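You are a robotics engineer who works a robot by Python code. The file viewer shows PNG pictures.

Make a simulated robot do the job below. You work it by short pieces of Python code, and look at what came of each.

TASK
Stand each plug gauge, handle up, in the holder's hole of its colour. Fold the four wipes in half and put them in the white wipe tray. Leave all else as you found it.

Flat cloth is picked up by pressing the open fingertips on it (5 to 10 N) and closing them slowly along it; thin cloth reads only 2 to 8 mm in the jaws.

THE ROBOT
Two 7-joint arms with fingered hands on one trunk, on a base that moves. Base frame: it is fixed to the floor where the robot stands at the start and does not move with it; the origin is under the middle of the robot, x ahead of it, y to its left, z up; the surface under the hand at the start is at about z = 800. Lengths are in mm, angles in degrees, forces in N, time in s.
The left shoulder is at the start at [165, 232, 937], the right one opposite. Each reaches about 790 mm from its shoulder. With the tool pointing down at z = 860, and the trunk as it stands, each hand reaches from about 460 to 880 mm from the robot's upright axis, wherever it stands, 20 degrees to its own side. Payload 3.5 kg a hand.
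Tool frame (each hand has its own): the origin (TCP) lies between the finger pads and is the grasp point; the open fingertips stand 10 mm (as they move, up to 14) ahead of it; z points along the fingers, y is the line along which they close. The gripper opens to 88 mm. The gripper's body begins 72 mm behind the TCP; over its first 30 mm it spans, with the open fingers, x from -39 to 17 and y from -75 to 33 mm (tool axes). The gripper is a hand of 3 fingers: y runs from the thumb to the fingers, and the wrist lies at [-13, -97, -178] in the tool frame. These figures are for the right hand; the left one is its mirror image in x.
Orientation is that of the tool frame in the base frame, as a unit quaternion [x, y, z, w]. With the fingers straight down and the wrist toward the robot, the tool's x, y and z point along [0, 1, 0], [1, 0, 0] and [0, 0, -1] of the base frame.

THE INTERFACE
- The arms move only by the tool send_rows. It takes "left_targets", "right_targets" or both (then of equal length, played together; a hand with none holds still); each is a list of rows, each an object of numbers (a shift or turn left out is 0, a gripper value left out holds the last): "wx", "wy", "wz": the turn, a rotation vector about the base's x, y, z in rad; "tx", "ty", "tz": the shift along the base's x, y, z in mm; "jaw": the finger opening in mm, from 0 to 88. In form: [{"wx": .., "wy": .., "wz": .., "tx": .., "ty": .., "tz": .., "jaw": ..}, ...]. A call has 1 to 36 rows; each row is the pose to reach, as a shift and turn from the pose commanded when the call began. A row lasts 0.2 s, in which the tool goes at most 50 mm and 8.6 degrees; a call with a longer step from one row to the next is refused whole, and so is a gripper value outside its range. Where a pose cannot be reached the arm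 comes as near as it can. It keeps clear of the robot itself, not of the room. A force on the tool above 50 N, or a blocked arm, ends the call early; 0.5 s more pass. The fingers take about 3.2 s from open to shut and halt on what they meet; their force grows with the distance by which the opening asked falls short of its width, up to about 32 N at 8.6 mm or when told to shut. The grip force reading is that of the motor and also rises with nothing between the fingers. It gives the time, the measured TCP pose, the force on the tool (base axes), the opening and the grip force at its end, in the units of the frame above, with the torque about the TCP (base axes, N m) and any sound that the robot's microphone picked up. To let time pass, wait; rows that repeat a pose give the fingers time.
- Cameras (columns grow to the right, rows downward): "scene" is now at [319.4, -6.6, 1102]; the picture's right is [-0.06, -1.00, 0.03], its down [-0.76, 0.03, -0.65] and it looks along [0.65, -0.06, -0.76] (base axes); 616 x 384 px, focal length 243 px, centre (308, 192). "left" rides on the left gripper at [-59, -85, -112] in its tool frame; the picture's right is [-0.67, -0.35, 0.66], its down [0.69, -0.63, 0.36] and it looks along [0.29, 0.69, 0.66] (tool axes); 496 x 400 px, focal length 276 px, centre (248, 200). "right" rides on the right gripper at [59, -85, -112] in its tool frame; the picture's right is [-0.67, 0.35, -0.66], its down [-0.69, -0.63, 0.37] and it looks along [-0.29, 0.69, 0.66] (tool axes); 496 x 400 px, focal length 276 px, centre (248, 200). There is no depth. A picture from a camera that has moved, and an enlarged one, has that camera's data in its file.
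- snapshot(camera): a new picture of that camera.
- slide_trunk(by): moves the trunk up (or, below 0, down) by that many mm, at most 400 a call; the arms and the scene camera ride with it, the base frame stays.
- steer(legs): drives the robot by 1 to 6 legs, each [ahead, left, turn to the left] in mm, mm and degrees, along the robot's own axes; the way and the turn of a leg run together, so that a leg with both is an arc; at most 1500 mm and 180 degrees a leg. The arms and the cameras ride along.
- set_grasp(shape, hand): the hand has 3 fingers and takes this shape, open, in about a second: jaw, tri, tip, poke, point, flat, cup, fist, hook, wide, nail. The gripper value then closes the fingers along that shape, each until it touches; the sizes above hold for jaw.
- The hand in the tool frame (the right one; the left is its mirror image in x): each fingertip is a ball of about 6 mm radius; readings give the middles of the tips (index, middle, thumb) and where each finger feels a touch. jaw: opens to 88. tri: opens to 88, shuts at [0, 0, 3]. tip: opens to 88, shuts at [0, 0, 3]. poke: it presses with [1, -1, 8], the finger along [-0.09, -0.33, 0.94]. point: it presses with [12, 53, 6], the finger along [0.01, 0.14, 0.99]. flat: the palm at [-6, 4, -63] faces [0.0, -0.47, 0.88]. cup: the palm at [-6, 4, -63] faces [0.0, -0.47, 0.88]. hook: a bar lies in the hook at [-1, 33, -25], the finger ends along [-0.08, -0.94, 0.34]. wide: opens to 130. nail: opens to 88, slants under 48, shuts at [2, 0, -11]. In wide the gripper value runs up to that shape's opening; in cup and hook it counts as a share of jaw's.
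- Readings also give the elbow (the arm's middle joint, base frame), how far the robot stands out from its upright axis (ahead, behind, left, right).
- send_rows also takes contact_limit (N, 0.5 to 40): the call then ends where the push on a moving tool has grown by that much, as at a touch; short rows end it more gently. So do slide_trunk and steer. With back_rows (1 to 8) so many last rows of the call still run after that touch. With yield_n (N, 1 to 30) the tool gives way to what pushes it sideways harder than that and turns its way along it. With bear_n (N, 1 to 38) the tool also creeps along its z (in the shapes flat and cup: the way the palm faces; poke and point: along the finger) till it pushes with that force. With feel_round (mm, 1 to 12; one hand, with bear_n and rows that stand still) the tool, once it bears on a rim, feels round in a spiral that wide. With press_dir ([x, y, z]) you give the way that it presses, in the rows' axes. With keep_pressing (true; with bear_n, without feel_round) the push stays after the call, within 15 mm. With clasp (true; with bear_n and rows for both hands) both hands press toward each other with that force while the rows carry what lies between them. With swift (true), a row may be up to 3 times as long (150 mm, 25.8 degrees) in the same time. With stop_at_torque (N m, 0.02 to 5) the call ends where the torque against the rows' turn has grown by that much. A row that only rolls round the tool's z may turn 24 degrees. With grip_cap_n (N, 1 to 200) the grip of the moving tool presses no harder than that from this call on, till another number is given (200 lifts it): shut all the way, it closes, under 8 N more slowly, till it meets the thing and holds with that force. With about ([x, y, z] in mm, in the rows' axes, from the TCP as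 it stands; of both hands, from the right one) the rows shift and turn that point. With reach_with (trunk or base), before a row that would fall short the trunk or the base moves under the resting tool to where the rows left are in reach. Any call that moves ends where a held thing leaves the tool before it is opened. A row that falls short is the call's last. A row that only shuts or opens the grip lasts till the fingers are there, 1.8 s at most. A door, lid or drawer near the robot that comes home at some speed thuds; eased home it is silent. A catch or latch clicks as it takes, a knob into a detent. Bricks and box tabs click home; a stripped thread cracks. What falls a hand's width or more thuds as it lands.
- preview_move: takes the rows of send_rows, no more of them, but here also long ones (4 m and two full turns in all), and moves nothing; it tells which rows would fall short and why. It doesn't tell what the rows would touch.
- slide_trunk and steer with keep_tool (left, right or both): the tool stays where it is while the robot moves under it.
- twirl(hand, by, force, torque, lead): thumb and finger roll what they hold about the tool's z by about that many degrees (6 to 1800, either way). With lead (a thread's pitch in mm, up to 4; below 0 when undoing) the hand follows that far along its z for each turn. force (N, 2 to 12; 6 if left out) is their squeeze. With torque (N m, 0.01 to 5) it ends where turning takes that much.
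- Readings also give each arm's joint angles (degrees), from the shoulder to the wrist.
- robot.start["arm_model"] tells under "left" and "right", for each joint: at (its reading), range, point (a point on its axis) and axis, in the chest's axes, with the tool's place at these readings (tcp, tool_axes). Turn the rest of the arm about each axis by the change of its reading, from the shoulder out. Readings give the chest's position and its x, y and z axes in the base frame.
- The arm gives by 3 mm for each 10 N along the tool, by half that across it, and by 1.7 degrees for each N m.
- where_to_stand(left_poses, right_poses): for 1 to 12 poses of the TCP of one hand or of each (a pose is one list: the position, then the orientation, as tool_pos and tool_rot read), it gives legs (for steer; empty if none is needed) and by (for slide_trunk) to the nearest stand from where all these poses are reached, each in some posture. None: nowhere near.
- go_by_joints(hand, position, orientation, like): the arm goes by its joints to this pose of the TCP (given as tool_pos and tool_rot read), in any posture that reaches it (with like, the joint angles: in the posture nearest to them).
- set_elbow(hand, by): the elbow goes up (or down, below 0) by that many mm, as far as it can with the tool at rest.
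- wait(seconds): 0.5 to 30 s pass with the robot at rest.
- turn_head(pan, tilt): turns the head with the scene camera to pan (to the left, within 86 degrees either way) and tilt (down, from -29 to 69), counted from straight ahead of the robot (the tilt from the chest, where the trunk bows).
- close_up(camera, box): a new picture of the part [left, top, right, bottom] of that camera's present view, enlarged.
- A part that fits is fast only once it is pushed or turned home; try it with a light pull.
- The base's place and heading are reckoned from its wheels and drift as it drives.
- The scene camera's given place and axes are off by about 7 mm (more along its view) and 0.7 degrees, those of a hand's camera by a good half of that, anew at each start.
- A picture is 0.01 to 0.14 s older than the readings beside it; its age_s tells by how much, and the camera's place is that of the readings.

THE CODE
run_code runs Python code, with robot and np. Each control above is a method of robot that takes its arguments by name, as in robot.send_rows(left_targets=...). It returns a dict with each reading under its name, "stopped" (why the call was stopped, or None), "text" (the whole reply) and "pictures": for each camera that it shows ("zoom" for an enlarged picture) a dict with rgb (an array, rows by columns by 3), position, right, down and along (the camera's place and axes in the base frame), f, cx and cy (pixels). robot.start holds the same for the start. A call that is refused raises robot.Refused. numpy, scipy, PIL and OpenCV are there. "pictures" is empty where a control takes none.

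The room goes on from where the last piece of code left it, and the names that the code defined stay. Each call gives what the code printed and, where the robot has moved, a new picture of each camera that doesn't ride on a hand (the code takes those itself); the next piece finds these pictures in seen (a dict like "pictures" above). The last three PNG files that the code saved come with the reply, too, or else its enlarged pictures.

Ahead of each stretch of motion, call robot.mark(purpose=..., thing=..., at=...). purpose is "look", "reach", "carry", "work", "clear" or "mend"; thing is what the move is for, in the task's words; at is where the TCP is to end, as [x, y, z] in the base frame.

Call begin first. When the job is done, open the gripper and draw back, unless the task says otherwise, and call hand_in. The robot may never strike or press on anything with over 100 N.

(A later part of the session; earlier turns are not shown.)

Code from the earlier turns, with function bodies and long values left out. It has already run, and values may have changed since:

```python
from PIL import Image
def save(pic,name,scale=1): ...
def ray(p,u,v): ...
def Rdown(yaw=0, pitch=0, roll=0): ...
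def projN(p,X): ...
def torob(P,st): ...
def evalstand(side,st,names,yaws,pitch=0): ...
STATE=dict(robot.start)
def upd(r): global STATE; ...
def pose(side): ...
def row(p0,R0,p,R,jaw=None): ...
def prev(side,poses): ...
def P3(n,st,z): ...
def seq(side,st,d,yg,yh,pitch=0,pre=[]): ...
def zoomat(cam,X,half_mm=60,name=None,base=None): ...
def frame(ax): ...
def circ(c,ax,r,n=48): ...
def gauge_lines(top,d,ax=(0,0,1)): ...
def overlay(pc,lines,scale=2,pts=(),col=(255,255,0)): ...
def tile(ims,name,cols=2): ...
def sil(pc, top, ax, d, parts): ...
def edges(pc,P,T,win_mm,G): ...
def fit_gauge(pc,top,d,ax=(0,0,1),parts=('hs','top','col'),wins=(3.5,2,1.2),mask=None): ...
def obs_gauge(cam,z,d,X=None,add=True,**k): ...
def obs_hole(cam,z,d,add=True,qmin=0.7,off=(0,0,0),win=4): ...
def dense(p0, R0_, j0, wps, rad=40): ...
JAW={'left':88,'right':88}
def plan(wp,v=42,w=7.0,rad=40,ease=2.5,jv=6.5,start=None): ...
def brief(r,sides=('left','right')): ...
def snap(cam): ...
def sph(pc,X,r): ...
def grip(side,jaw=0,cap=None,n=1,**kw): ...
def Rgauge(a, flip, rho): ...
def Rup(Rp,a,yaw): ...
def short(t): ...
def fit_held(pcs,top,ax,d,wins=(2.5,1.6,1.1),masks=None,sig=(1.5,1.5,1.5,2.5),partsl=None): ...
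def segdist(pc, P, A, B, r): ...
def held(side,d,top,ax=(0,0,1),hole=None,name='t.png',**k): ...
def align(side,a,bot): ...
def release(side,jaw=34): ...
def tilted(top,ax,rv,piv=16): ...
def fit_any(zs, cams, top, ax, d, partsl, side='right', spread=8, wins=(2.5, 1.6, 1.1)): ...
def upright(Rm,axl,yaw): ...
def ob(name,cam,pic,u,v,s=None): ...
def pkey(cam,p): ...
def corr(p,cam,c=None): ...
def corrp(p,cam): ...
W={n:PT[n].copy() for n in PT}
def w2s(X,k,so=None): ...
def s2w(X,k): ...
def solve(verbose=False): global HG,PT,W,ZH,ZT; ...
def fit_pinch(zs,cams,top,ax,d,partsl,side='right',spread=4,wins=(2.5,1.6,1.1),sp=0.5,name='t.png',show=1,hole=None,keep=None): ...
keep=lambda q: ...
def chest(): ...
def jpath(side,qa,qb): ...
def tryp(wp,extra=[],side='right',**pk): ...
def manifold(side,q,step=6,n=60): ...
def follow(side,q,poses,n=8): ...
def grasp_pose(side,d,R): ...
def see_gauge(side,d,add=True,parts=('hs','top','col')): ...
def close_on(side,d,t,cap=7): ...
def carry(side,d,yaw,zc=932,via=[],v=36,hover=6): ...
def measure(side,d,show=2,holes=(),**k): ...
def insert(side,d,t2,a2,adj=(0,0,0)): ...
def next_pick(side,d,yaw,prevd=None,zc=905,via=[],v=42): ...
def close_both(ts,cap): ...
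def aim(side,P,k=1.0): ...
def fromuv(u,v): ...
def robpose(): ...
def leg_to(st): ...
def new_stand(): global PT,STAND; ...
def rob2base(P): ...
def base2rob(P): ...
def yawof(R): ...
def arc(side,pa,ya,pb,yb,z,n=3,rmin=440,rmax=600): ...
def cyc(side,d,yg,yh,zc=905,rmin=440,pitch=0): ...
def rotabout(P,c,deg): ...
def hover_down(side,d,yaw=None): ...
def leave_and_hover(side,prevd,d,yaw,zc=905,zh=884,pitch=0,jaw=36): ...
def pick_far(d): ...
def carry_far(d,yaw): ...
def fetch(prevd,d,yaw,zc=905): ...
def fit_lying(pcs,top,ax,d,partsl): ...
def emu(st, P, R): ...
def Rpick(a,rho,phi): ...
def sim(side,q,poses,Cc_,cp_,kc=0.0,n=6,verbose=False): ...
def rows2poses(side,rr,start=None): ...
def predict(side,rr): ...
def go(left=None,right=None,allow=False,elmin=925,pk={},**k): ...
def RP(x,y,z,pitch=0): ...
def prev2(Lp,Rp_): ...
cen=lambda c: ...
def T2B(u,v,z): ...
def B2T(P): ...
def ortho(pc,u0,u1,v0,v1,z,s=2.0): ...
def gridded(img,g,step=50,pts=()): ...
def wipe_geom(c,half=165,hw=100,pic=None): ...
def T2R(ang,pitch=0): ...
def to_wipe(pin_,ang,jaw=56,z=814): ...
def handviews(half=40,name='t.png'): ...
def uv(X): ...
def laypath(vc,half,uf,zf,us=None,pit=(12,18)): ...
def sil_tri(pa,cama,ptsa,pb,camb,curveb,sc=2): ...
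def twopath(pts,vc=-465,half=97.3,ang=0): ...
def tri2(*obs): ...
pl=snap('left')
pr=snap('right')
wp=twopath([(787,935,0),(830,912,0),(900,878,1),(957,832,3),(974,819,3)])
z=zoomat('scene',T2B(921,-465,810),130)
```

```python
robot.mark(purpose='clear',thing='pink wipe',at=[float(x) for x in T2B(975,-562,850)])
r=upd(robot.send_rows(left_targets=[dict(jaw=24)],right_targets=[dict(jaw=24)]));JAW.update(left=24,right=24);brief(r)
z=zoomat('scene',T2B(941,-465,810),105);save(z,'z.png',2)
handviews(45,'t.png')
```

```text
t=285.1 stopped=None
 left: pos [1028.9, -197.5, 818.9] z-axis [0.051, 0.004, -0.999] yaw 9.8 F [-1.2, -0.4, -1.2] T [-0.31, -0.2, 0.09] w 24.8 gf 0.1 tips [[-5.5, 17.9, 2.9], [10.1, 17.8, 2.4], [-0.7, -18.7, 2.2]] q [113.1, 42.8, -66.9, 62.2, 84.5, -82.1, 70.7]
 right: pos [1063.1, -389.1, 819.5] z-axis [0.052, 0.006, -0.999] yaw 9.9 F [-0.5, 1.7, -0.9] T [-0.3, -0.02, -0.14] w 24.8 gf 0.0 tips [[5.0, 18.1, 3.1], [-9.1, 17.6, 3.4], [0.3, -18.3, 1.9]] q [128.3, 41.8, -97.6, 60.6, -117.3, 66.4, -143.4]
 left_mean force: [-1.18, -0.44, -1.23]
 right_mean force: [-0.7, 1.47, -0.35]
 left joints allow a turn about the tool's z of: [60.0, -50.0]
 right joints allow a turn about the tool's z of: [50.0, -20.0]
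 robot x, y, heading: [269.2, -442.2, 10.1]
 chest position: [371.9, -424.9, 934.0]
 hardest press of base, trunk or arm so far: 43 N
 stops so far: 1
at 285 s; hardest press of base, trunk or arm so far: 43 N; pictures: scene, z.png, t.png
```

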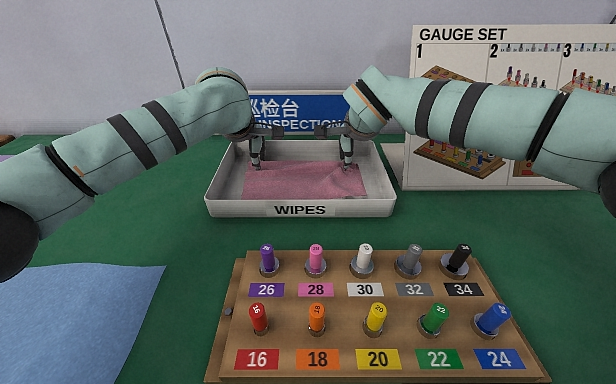

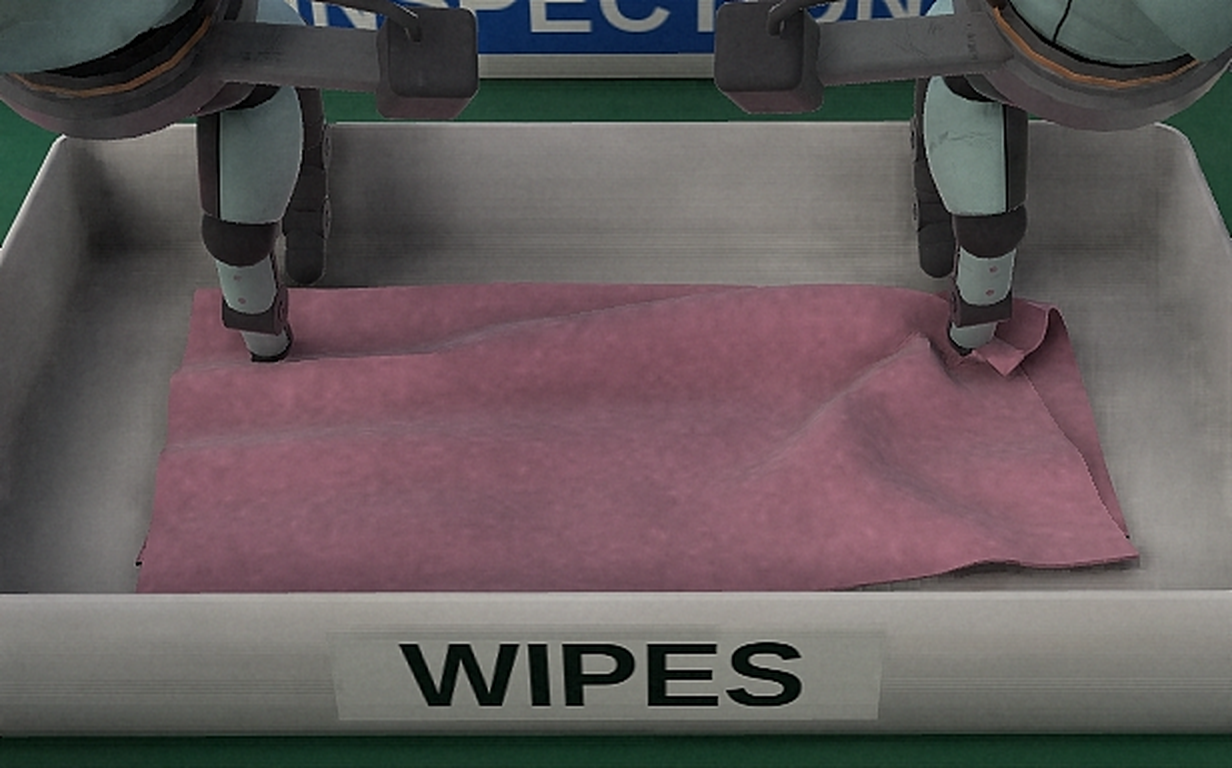

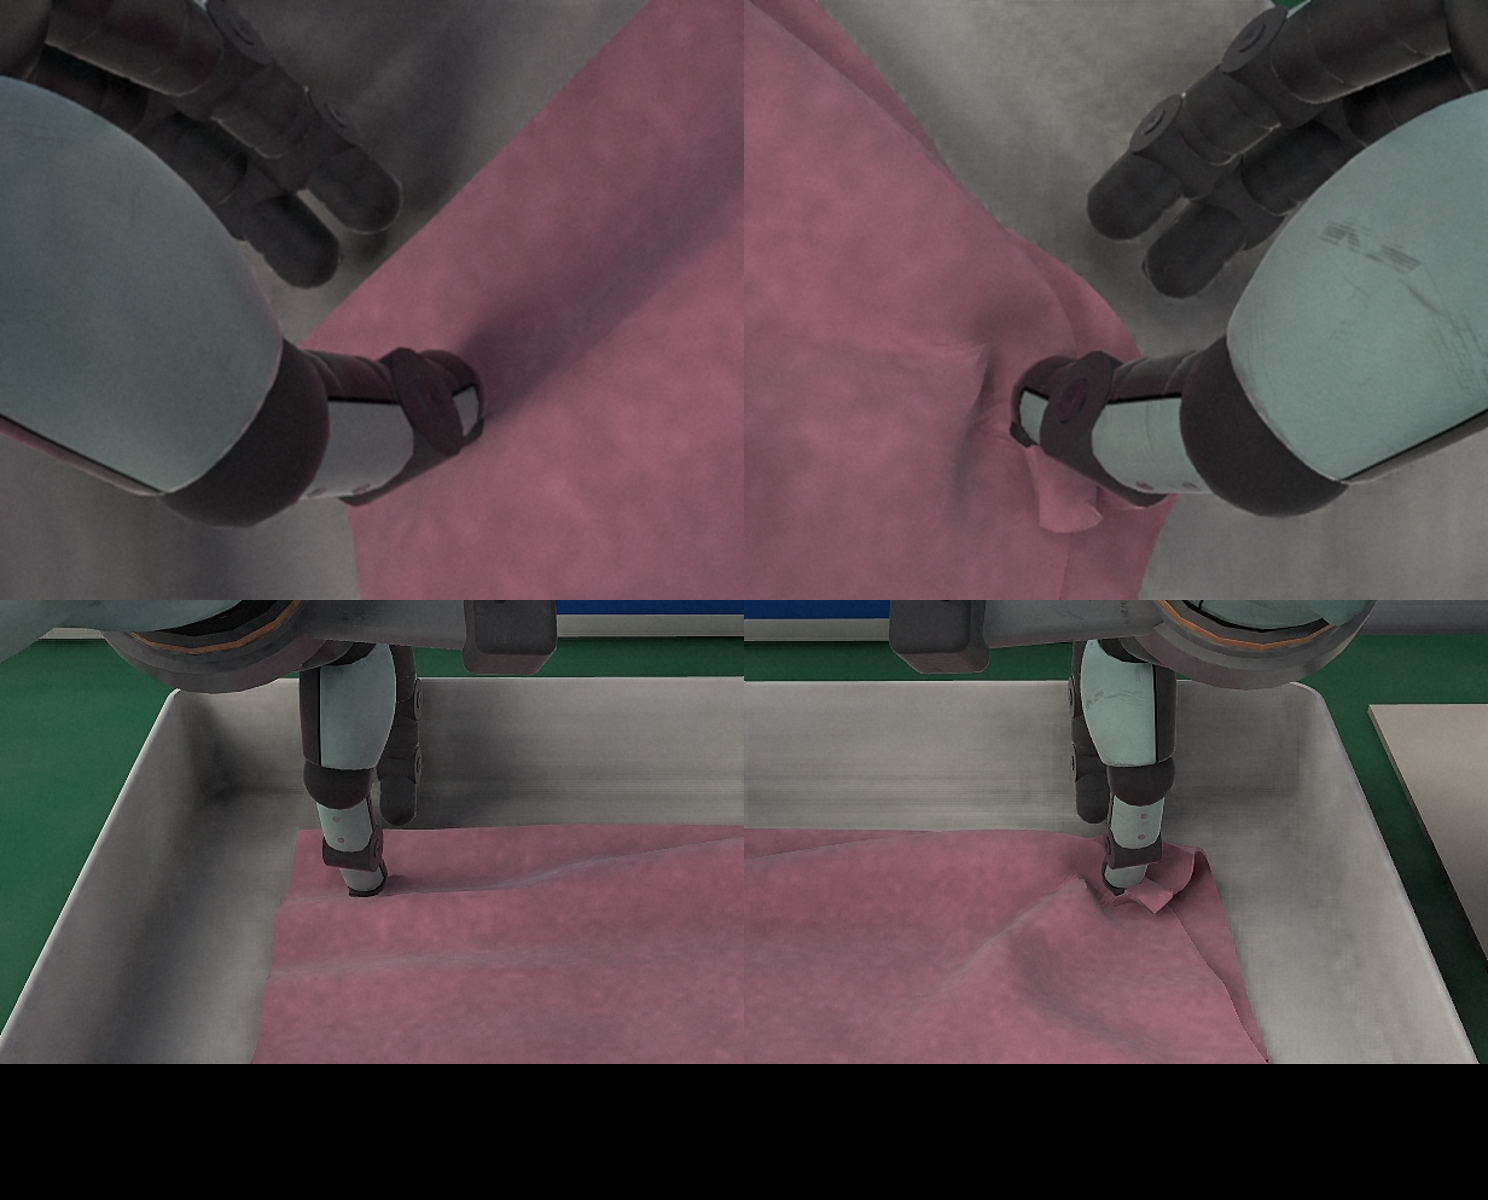

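```python
def thumbpose(s,u_,z_,pit,v_=None):
    tp=np.array(STATE[s+'_fingertips'][2]);R_=T2R(0,pit);v_=B2T(pose(s)[0])[1] if v_ is None else v_
    return T2B(u_,v_,z_)-R_@np.array([0,tp[1],tp[2]]),R_,None
for s in('left','right'):
    p_,R_=pose(s);print([np.round(B2T(p_+R_@np.array(t_)),1) for t_ in STATE[s+'_fingertips']])
robot.mark(purpose='work',thing='pink wipe',at=[float(x) for x in thumbpose('left',976,811,22)[0]])
r=go(left=[thumbpose('left',955,814,22)],right=[thumbpose('right',966,815,22)],pk=dict(v=20,w=6,ease=1.5),hold=1)
for s in('left','right'):
    p_,R_=pose(s);print([np.round(B2T(p_+R_@np.array(t_)),1) for t_ in STATE[s+'_fingertips']])
handviews(45,'t.png')
```

```text
[array([ 991.8, -373.7,  816.9]), array([ 991.7, -358.1,  817.4]), array([ 955.2, -368.8,  815.8])]
[array([ 992.6, -557.8,  817.3]), array([ 992.1, -571.9,  817.1]), array([ 956.1, -562.5,  816.6])]
  left elbow predicted: min 939 end 939
  right elbow predicted: min 1017 end 1019
rows 6 t=286.9 stopped=None
 left: pos [1026.3, -197.6, 822.9] z-axis [0.373, 0.066, -0.925] yaw 10.1 F [0.6, 1.0, 0.7] T [-0.28, -0.01, -0.07] w 24.8 gf 0.1 tips [[-5.5, 17.9, 2.9], [10.1, 17.8, 2.4], [-0.7, -18.7, 2.2]] q [107.4, 50.2, -68.6, 82.9, 58.0, -74.7, 89.0]
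 right: pos [1069.5, -387.1, 823.7] z-axis [0.365, 0.066, -0.929] yaw 10.3 F [-1.7, 0.5, 2.6] T [-0.13, -0.09, -0.06] w 20.8 gf 0.1 tips [[5.0, 18.1, 3.1], [-9.1, 17.6, 3.4], [0.1, -18.2, 2.8]] q [128.1, 47.6, -101.5, 78.2, -146.0, 59.0, -112.3]
 left joints allow a turn about the tool's z of: [90.0, -80.0]
 right joints allow a turn about the tool's z of: [70.0, -30.0]
 robot x, y, heading: [269.2, -442.2, 10.1]
 chest position: [371.3, -425.0, 934.1]
 hardest press of base, trunk or arm so far: 43 N
 stops so far: 1
 elbows [645.0, -28.0, 938.0] [760.0, -664.0, 1020.0]
[array([ 988.9, -373.3,  827. ]), array([ 988.6, -357.7,  827.4]), array([ 954.8, -368.6,  813.8])]
[array([ 998.9, -556.8,  827.5]), array([ 998.6, -570.9,  827.1]), array([ 965.1, -561.9,  814.3])]
at 287 s; hardest press of base, trunk or arm so far: 43 N; pictures: scene, t.png
```

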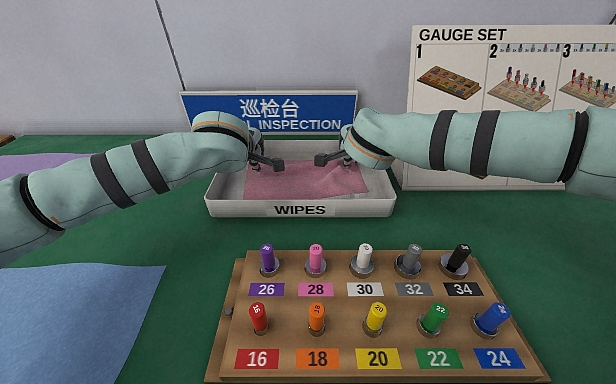

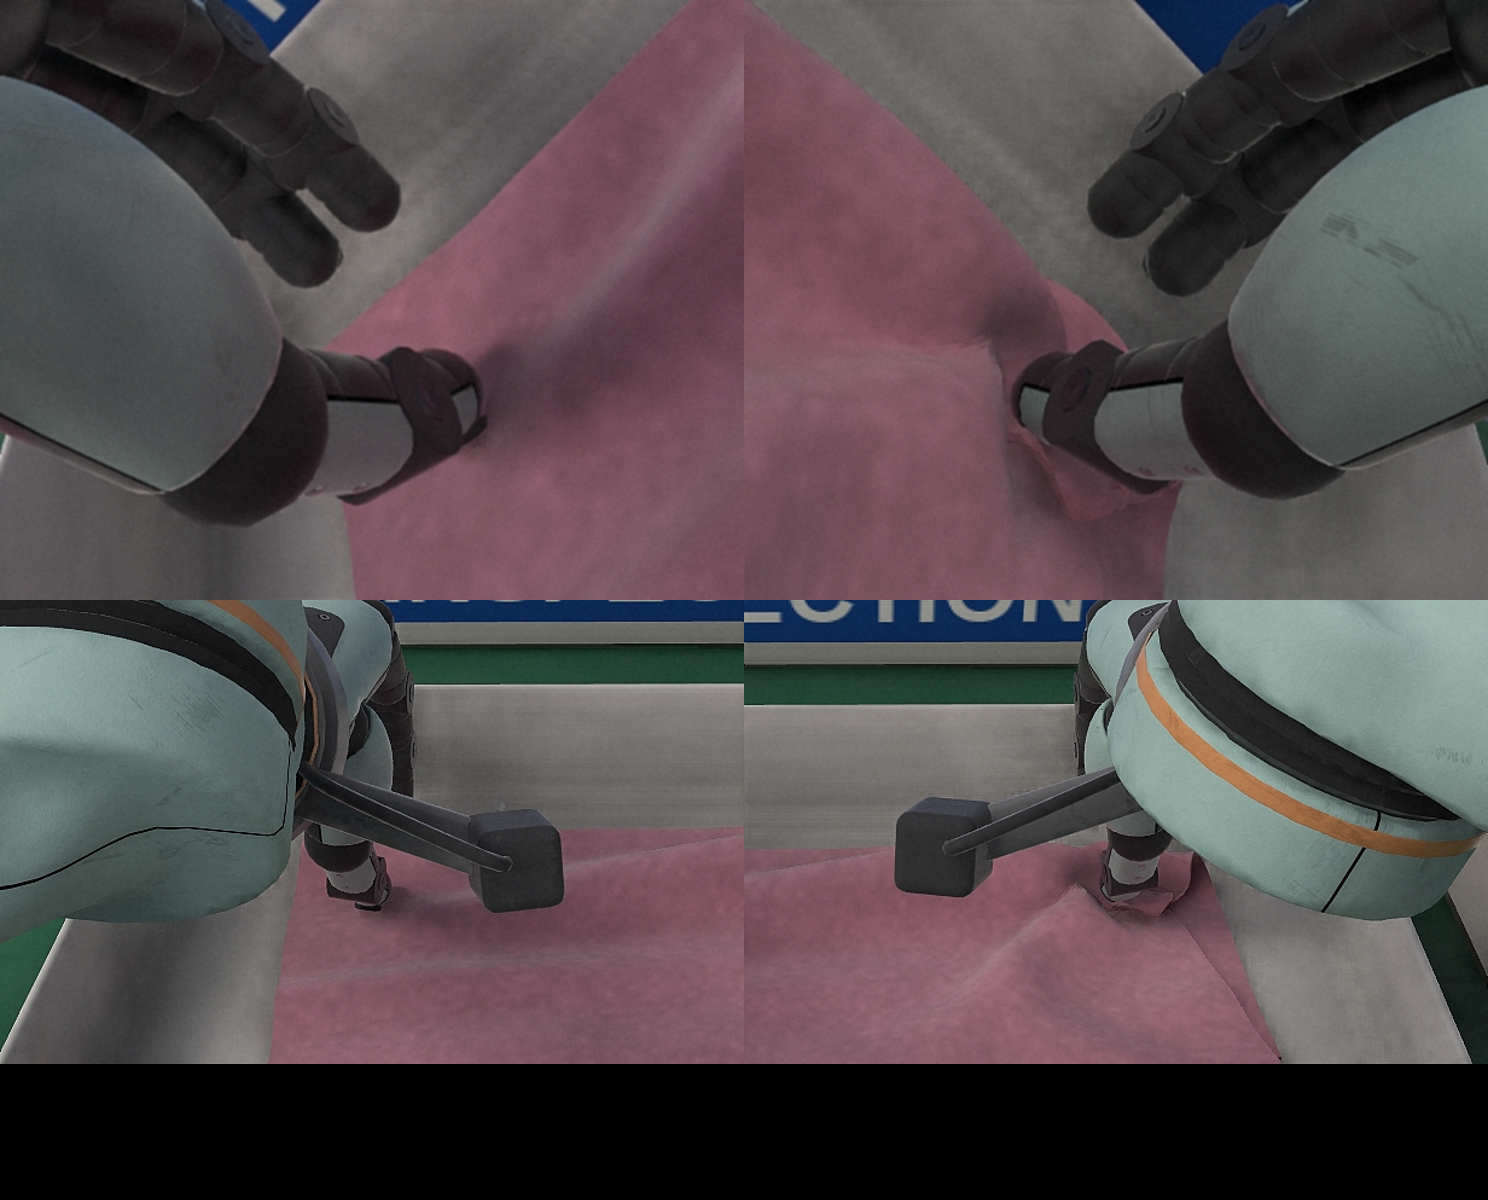

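```python
e_u=(T2B(1,0,0)-T2B(0,0,0));
def sh(du,dz,dv=0):
    d_=T2B(du,dv,0)-T2B(0,0,0);return dict(tx=float(d_[0]),ty=float(d_[1]),tz=float(dz))
Lr=[sh(1,-2.3),sh(5,-2.5),sh(10,-2.5),sh(15,-2.5),sh(20,-2.5),sh(21,-2.5)]
Rr=[sh(k,0) for k in(0,1.5,3.5,5.5,7,8)]
r=upd(robot.send_rows(left_targets=Lr,right_targets=Rr));brief(r)
z=zoomat('scene',T2B(931,-465,810),105);save(z,'z.png',2)
```

```text
t=289.4 stopped=None
 left: pos [1045.9, -194.2, 822.6] z-axis [0.373, 0.067, -0.925] yaw 10.3 F [-5.1, -0.7, 3.9] T [-0.39, -0.12, 0.05] w 23.4 gf 0.1 tips [[-5.5, 17.9, 2.9], [8.7, 16.6, 3.2], [0.3, -18.2, 2.8]] q [108.4, 47.5, -69.7, 75.7, 57.7, -70.2, 85.0]
 right: pos [1078.2, -385.9, 823.9] z-axis [0.365, 0.066, -0.929] yaw 10.2 F [-2.5, 1.4, 0.5] T [-0.4, -0.21, -0.05] w 25.7 gf 0.0 tips [[5.0, 18.1, 3.1], [-9.0, 17.0, 2.4], [-0.5, -18.9, 2.2]] q [127.1, 46.2, -101.2, 74.6, -144.5, 57.4, -113.7]
 left_touch: [None, [9.0, 37.7, -8.8], None]
 right_touch: [None, [-10.8, 38.2, -6.9], None]
 left joints allow a turn about the tool's z of: [80.0, -70.0]
 right joints allow a turn about the tool's z of: [70.0, -30.0]
 robot x, y, heading: [269.2, -442.2, 10.1]
 chest position: [369.8, -425.3, 935.6]
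 hardest press of base, trunk or arm so far: 43 N
 stops so far: 1
at 289 s; hardest press of base, trunk or arm so far: 43 N; pictures: scene, z.png
```

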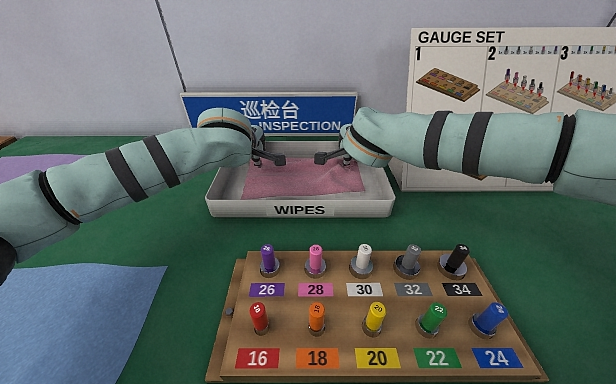

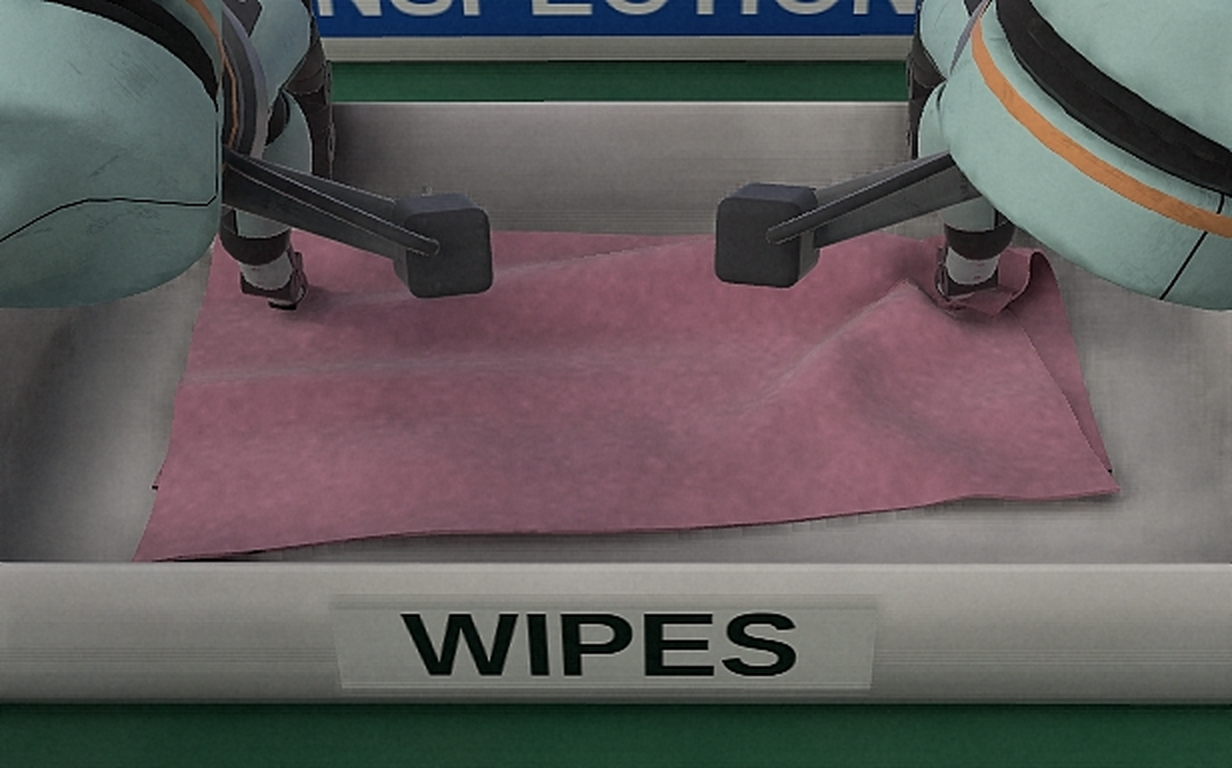

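```python
robot.mark(purpose='clear',thing='pink wipe',at=[float(x) for x in RP(600,-100,925)[0]])
def up_from_tray(z_=925,x_=600,jaw=48):
    wp={}
    for s,sg in(('left',1),('right',-1)):
        q=base2rob(pose(s)[0])
        wp[s]=[(rob2base([q[0]-10,q[1],q[2]+38]),None,None),(rob2base([q[0]-70,(q[1]+sg*100)/2,z_]),Rdown(robpose()[1],5),(JAW[s]+jaw)/2),(*RP(x_,sg*100,z_),jaw)]
    return go(**wp,pk=dict(v=34,rad=35,ease=2.5))
r=up_from_tray()
z=zoomat('scene',T2B(931,-465,810),125);save(z,'z.png',2)
pc=corr(z,'scene')
img,g=ortho(pc,800,1040,-650,-280,808);im=gridded(img,g,pts=[]);(im if hasattr(im,'save') else Image.fromarray(im)).save('o.png')
```

```text
left elbow predicted: min 942 end 1044
  right elbow predicted: min 1019 end 1118
rows 11 t=292.2 stopped=None
 left: pos [842.8, -235.7, 922.5] z-axis [-0.0, 0.003, -1.0] yaw 9.9 F [-1.0, -1.5, 0.5] T [0.0, -0.21, 0.17] w 46.5 gf 0.1 tips [[-4.4, 28.8, 2.4], [10.0, 30.3, 3.1], [0.9, -31.7, 1.9]] q [127.1, 63.7, -69.2, 107.8, 111.9, -108.7, 107.1]
 right: pos [877.9, -434.1, 924.1] z-axis [0.003, -0.003, -1.0] yaw 10.1 F [0.8, 1.4, 1.7] T [-0.22, 0.19, 0.12] w 46.9 gf 0.0 tips [[4.7, 29.1, 2.9], [-8.1, 29.6, 3.4], [-0.4, -30.1, 3.3]] q [150.0, 64.9, -99.4, 107.9, -117.8, 86.3, -129.6]
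 left joints allow a turn about the tool's z of: [110.0, -80.0]
 right joints allow a turn about the tool's z of: [130.0, -30.0]
 robot x, y, heading: [269.2, -442.2, 10.1]
 chest position: [370.1, -425.3, 936.0]
 hardest press of base, trunk or arm so far: 43 N
 stops so far: 1
 elbows [599.0, 1.0, 1044.0] [696.0, -739.0, 1117.0]
at 292 s; hardest press of base, trunk or arm so far: 43 N; pictures: scene, z.png, o.png
```

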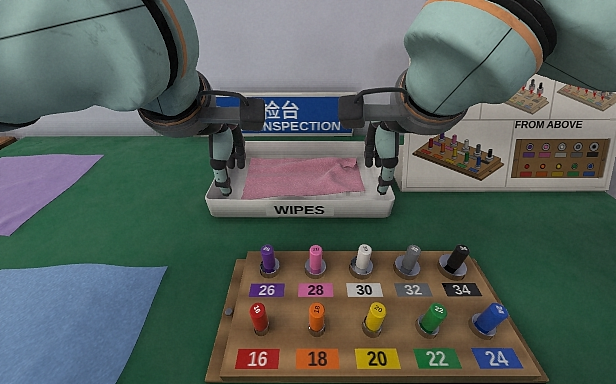

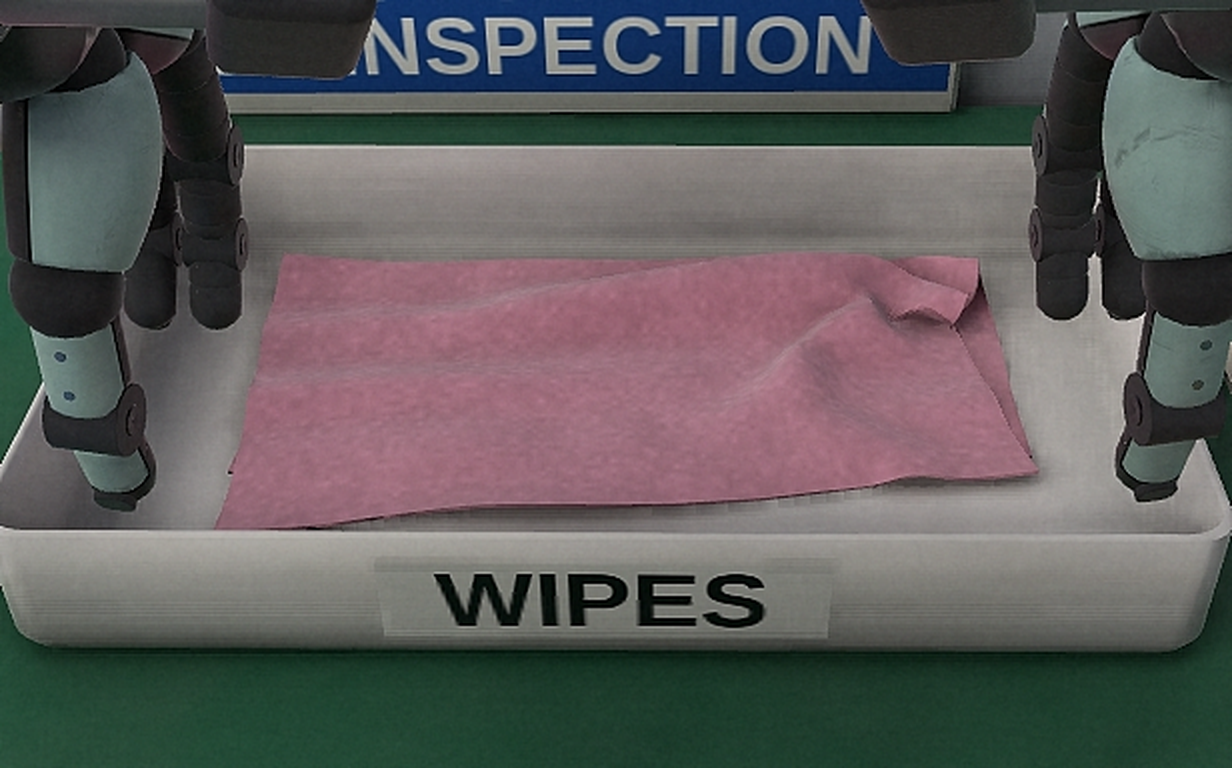

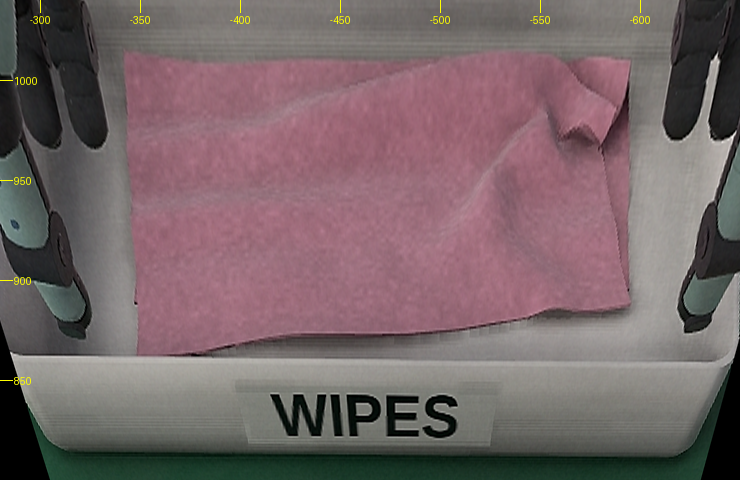

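```python
print(cen('blue'))
robot.mark(purpose='reach',thing='blue wipe',at=[float(x) for x in T2B(585,-244,811)])
lg=leg_to((-15,-144,0));print(lg);r=upd(robot.steer(legs=[lg]));brief(r);assert not r['stopped']
new_stand()
ps=snap('scene');save(ps,'a_scene.png',2);pc=corr(ps,'scene')
for n in W:
    if n.startswith('c_') or 'screw' in n or 'tray' in n: print(n,np.round(2*projN(pc,PT[n]),1))
```

```text
[ 584.6 -144.1  801.8]
[-197.25642958728665, 334.22914127459535, -0.3302806114484405]
t=294.8 stopped=None
 left: pos [588.0, 54.0, 921.8] z-axis [-0.003, 0.005, -1.0] yaw 9.4 F [-0.5, -1.6, 0.0] T [-0.11, -0.07, 0.13] w 46.5 gf 0.0 tips [[-4.4, 28.8, 2.4], [10.0, 30.3, 3.1], [0.9, -31.7, 1.9]] q [127.0, 63.6, -69.2, 107.6, 111.9, -108.7, 107.0]
 right: pos [621.2, -144.5, 922.8] z-axis [0.0, -0.003, -1.0] yaw 9.7 F [-0.8, 1.7, 0.9] T [-0.52, -0.04, 0.02] w 46.9 gf 0.0 tips [[4.7, 29.1, 2.9], [-8.1, 29.6, 3.4], [-0.4, -30.1, 3.3]] q [149.9, 64.8, -99.4, 107.8, -117.8, 86.2, -129.6]
 robot x, y, heading: [9.4, -147.1, 9.9]
 chest position: [113.0, -130.9, 935.7]
 hardest press of base, trunk or arm so far: 43 N
 stops so far: 1
c_blue_fl [491.9 369.8]
c_blue_fr [726.1 364.9]
c_blue_nl [420.  619.4]
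c_blue_nr [801.6 609.5]
c_pink_fl [535.4 240.7]
c_pink_fr [694.6 242.5]
c_pink_nl [498.1 335.4]
c_pink_nr [714.  337.2]
c_pur_fl [336.4 244.9]
c_pur_fr [497.4 241.7]
c_pur_nl [244.1 341.5]
c_pur_nr [462.5 335.6]
c_yel_fl [225.1 365.4]
c_yel_fr [452.9 373.8]
c_yel_nr [319.2 630.5]
screw [858.5 402.3]
at 295 s; hardest press of base, trunk or arm so far: 43 N; pictures: scene, a_scene.png
```

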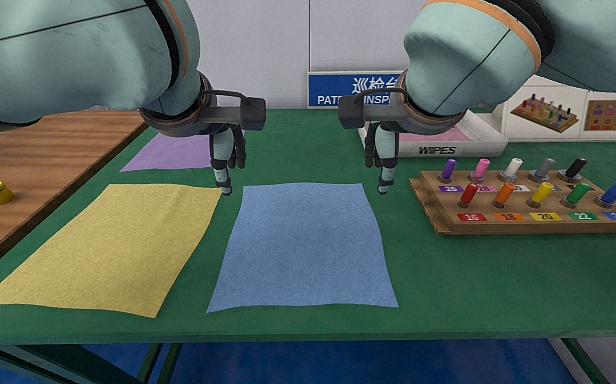

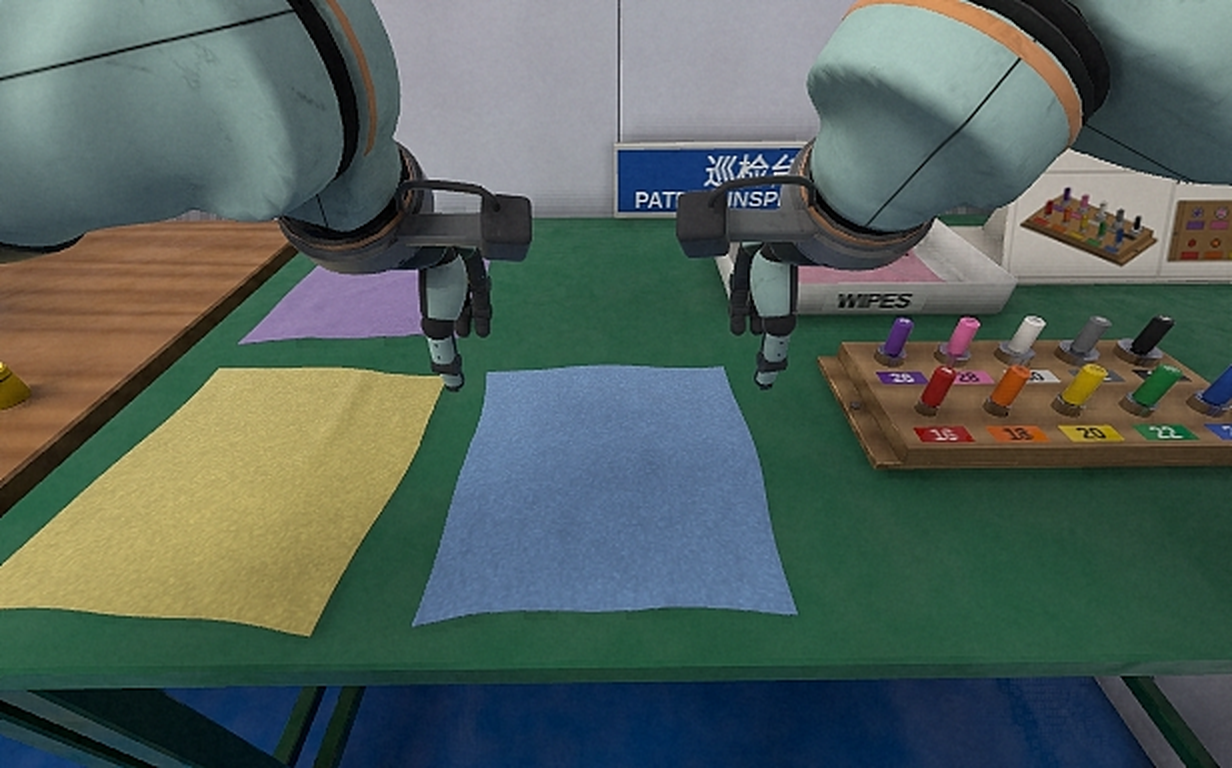

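```python
ob('c_blue_fl','scene',ps,487/2,372.5/2,0.6);ob('c_blue_fr','scene',ps,723.5/2,367.5/2,0.6);ob('c_blue_nl','scene',ps,412/2,626.5/2,0.6);ob('c_blue_nr','scene',ps,798/2,614.5/2,0.6);ob('c_yel_fl','scene',ps,218.5/2,369/2,0.6);ob('c_yel_nr','scene',ps,311/2,636/2,0.6);ob('c_pur_nl','scene',ps,239/2,344/2,0.6);ob('screw','scene',ps,856/2,405.5/2,0.6)
solve()
pin_,ang_,im=wipe_geom(cen('blue')[:2],hw=98);(im if hasattr(im,'save') else Image.fromarray(im)).save('o.png')
```

```text
cal {'scene': [2.32, -3.05, -2.73, 0.0, 0.17, 0.37], 'left': [-0.04, 2.36, 5.46, -0.29, -0.03, -0.07], 'right': [-3.12, 2.23, -7.11, 0.05, -0.39, 0.28]} zt,hg,zh [800.5  61.8 826.4] rms 0.39 stand [1.2, -1.36, -0.15] last pose err [-0.0, 0.0, 0.03, 0.0, -0.01, 0.0]
centre [ 589. -147.] angle 0.6 size 261.7558499823834 248.77826472583976 mid width 251 pinch [array([586.3, -50.8]), array([ 587.8, -246.8])]
at 295 s; hardest press of base, trunk or arm so far: 43 N; pictures: o.png
```

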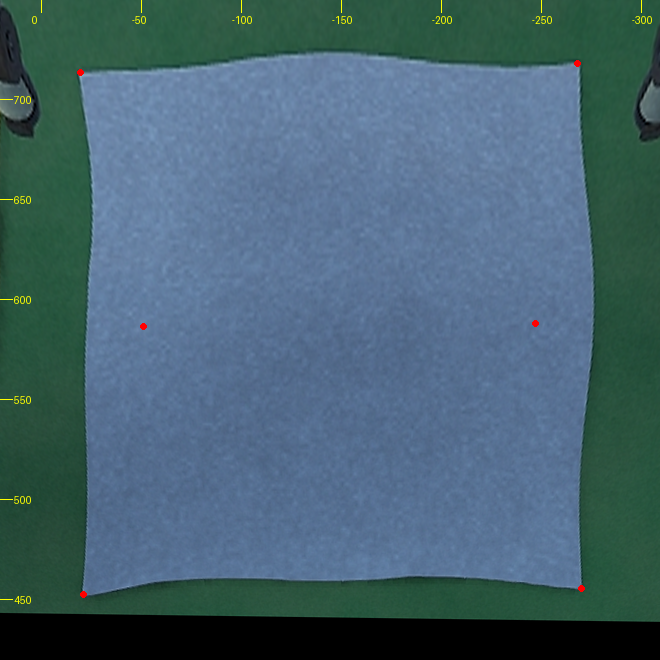

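```python
robot.mark(purpose='reach',thing='blue wipe',at=[float(x) for x in T2B(*pin_[1],811)])
r=to_wipe(pin_,ang_,jaw=48,z=814)
r=upd(robot.send_rows(left_targets=[dict(jaw=48)]*4,right_targets=[dict(jaw=48)]*4,bear_n=7,grip_cap_n=10));brief(r)
def tipsuv():
    for s in('left','right'):
        p_,R_=pose(s);print(s,[np.round(B2T(p_+R_@np.array(t_)),1).tolist() for t_ in STATE[s+'_fingertips']])
tipsuv()
handviews(55,'t.png')
```

```text
left elbow predicted: min 990 end 990
  right elbow predicted: min 1072 end 1072
rows 9 t=297.1 stopped=None
 left: pos [586.7, 50.7, 814.8] z-axis [-0.001, -0.004, -1.0] yaw 10.4 F [-1.5, -1.6, -0.5] T [-0.24, -0.2, 0.23] w 46.9 gf 0.1 tips [[-4.4, 28.8, 2.4], [10.0, 30.3, 3.1], [0.9, -31.7, 1.9]] q [115.0, 62.1, -73.0, 115.1, 95.3, -100.9, 113.0]
 right: pos [621.7, -139.6, 814.9] z-axis [-0.0, 0.003, -1.0] yaw 10.6 F [-0.5, 0.5, 0.0] T [-0.14, -0.03, 0.34] w 46.9 gf 0.1 tips [[4.7, 29.1, 2.9], [-8.1, 29.6, 3.4], [0.8, -31.1, 2.5]] q [137.8, 62.8, -102.1, 114.7, -130.4, 77.7, -114.6]
 left joints allow a turn about the tool's z of: [130.0, -90.0]
 right joints allow a turn about the tool's z of: [330.0, -40.0]
 robot x, y, heading: [9.4, -147.2, 9.8]
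 chest position: [111.9, -129.8, 936.0]
 hardest press of base, trunk or arm so far: 43 N
 stops so far: 1
 elbows [356.0, 303.0, 990.0] [464.0, -442.0, 1072.0]
t=298.4 stopped=None
 left: pos [586.8, 51.0, 810.2] z-axis [0.003, -0.003, -1.0] yaw 10.4 F [-1.0, -0.2, 7.6] T [0.01, -0.16, 0.13] w 47.5 gf 0.0 tips [[-5.4, 29.9, 4.0], [8.8, 29.7, 3.2], [-0.3, -29.7, 2.4]] q [114.1, 61.9, -73.1, 115.1, 93.9, -100.3, 112.9]
 right: pos [620.9, -139.2, 810.0] z-axis [0.004, 0.005, -1.0] yaw 10.5 F [-0.7, -0.9, 8.7] T [-0.26, 0.0, 0.15] w 47.2 gf 0.1 tips [[4.7, 29.1, 2.9], [-9.4, 30.4, 2.9], [-0.5, -30.9, 2.0]] q [137.0, 62.4, -102.3, 114.7, -131.3, 77.3, -113.8]
 left_mean force: [-0.83, -1.15, 3.51]
 right_mean force: [-0.32, 0.2, 3.74]
 left joints allow a turn about the tool's z of: [130.0, -90.0]
 right joints allow a turn about the tool's z of: [330.0, -40.0]
 robot x, y, heading: [9.4, -147.2, 9.8]
 chest position: [109.7, -130.3, 936.5]
 hardest press of base, trunk or arm so far: 43 N
 stops so far: 1
left [[615.3, -55.9, 806.3], [615.0, -41.7, 807.0], [555.7, -51.1, 807.7]]
right [[614.8, -238.9, 807.3], [616.2, -253.0, 807.2], [554.9, -244.6, 807.9]]
at 298 s; hardest press of base, trunk or arm so far: 43 N; pictures: scene, t.png
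```

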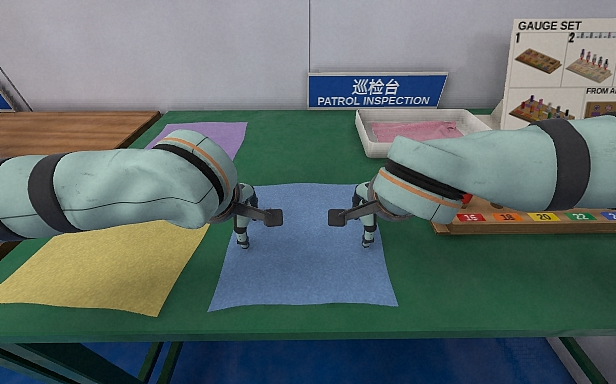

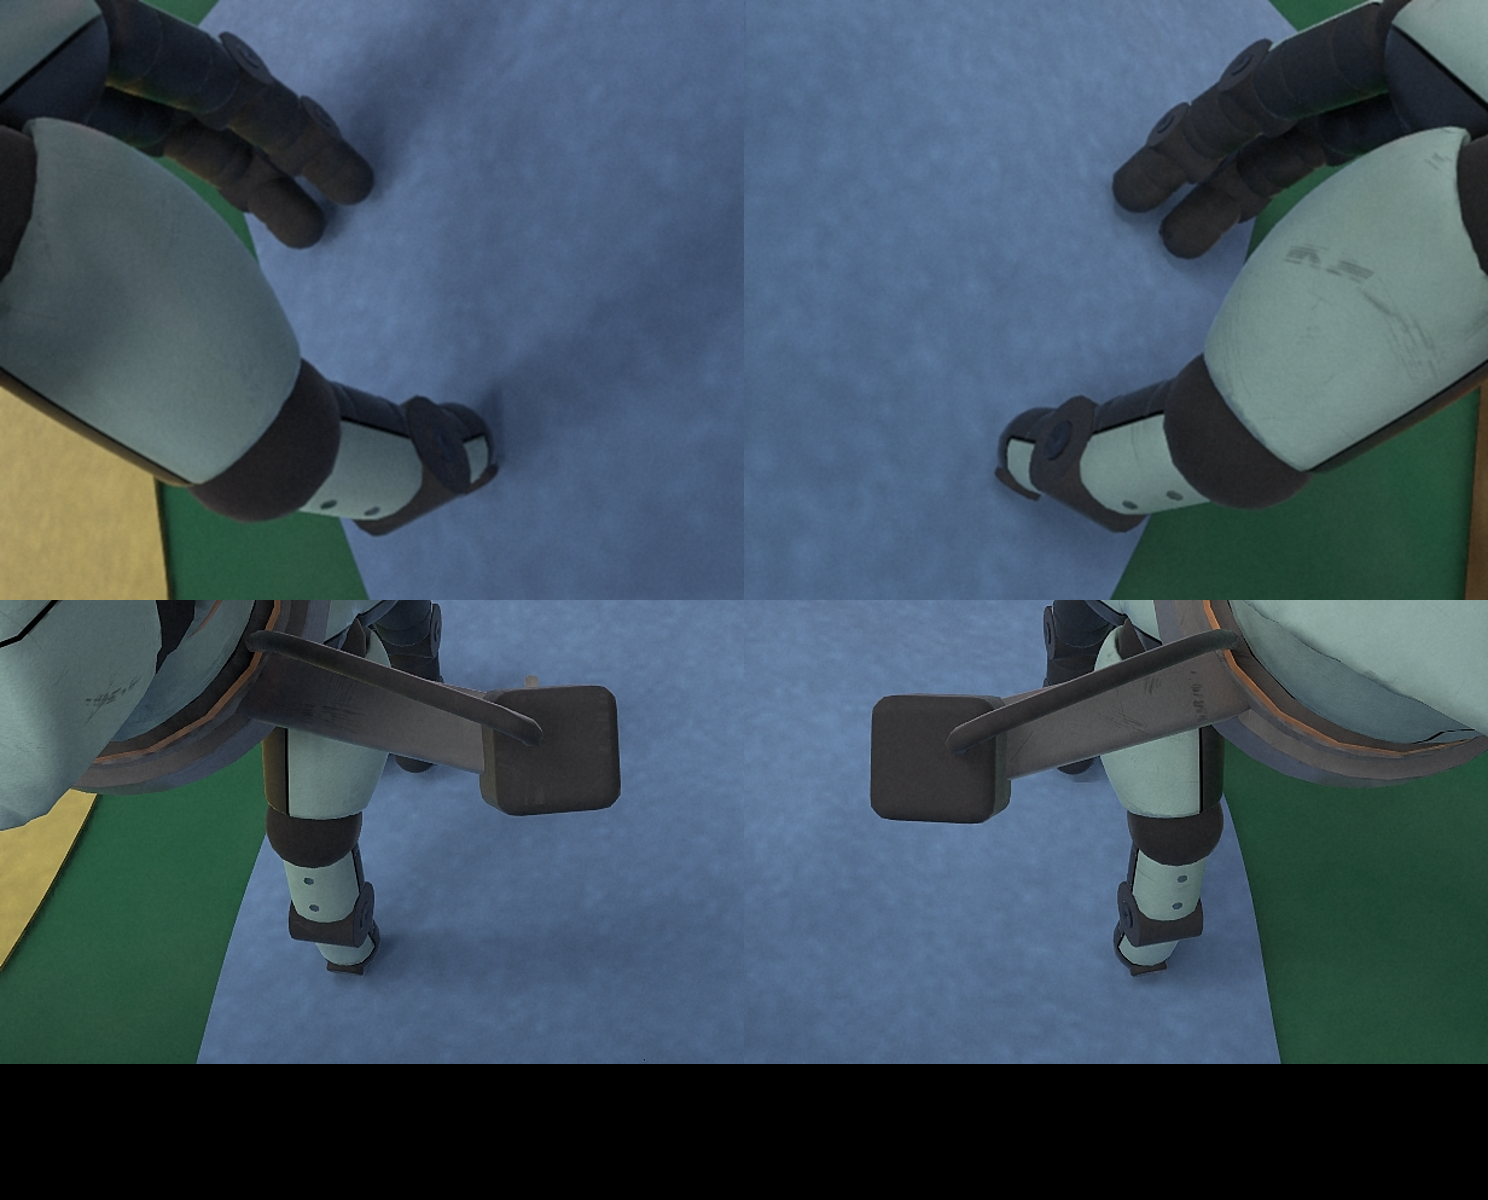

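```python
robot.mark(purpose='work',thing='blue wipe',at=[float(x) for x in T2B(*pin_[1],975)])
r=upd(robot.send_rows(left_targets=[dict(jaw=0)],right_targets=[dict(jaw=0)],bear_n=7,grip_cap_n=10));JAW.update(left=0,right=0);brief(r)
tipsuv()
handviews(45,'t.png')
z=zoomat('scene',T2B(587,-147,802),150);img,g=ortho(corr(z,'scene'),587-165,587+165,-147-165,-147+165,802);im=gridded(img,g,pts=pin_);(im if hasattr(im,'save') else Image.fromarray(im)).save('o.png')
```

```text
t=300.8 stopped=stopped in row 1 (left hand): the held thing left the tool; the commanded pose is now the measured one
 left: pos [588.0, 51.4, 810.9] z-axis [0.009, -0.002, -1.0] yaw 10.4 F [-1.2, -1.1, -0.9] T [-0.07, -0.3, 0.06] w 18.2 gf 0.1 tips [[-5.2, 8.0, 3.4], [9.4, 26.0, 3.2], [0.2, -13.2, 3.1]] q [114.4, 62.0, -73.1, 115.3, 94.0, -100.6, 113.1]
 right: pos [621.7, -138.5, 810.3] z-axis [0.001, 0.004, -1.0] yaw 10.6 F [-1.5, 0.7, -0.9] T [-0.1, -0.15, 0.07] w 17.5 gf 10.1 tips [[4.5, 6.3, 0.7], [-9.8, 10.9, 2.2], [1.1, -10.4, 0.0]] q [137.3, 62.5, -102.2, 114.8, -131.1, 77.5, -114.0]
 left joints allow a turn about the tool's z of: [130.0, -90.0]
 right joints allow a turn about the tool's z of: [330.0, -40.0]
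 robot x, y, heading: [9.4, -147.2, 9.8]
 chest position: [111.7, -129.9, 935.8]
 hardest press of base, trunk or arm so far: 43 N
 stops so far: 1
 stopped in row 1 (left hand): the held thing left the tool; the commanded pose is now the measured one
left [[594.7, -55.6, 807.6], [612.6, -40.9, 807.9], [573.4, -50.3, 807.7]]
right [[592.9, -238.8, 809.6], [597.6, -253.0, 808.1], [576.2, -242.3, 810.3]]
at 301 s; hardest press of base, trunk or arm so far: 43 N; pictures: scene, t.png, o.png
```

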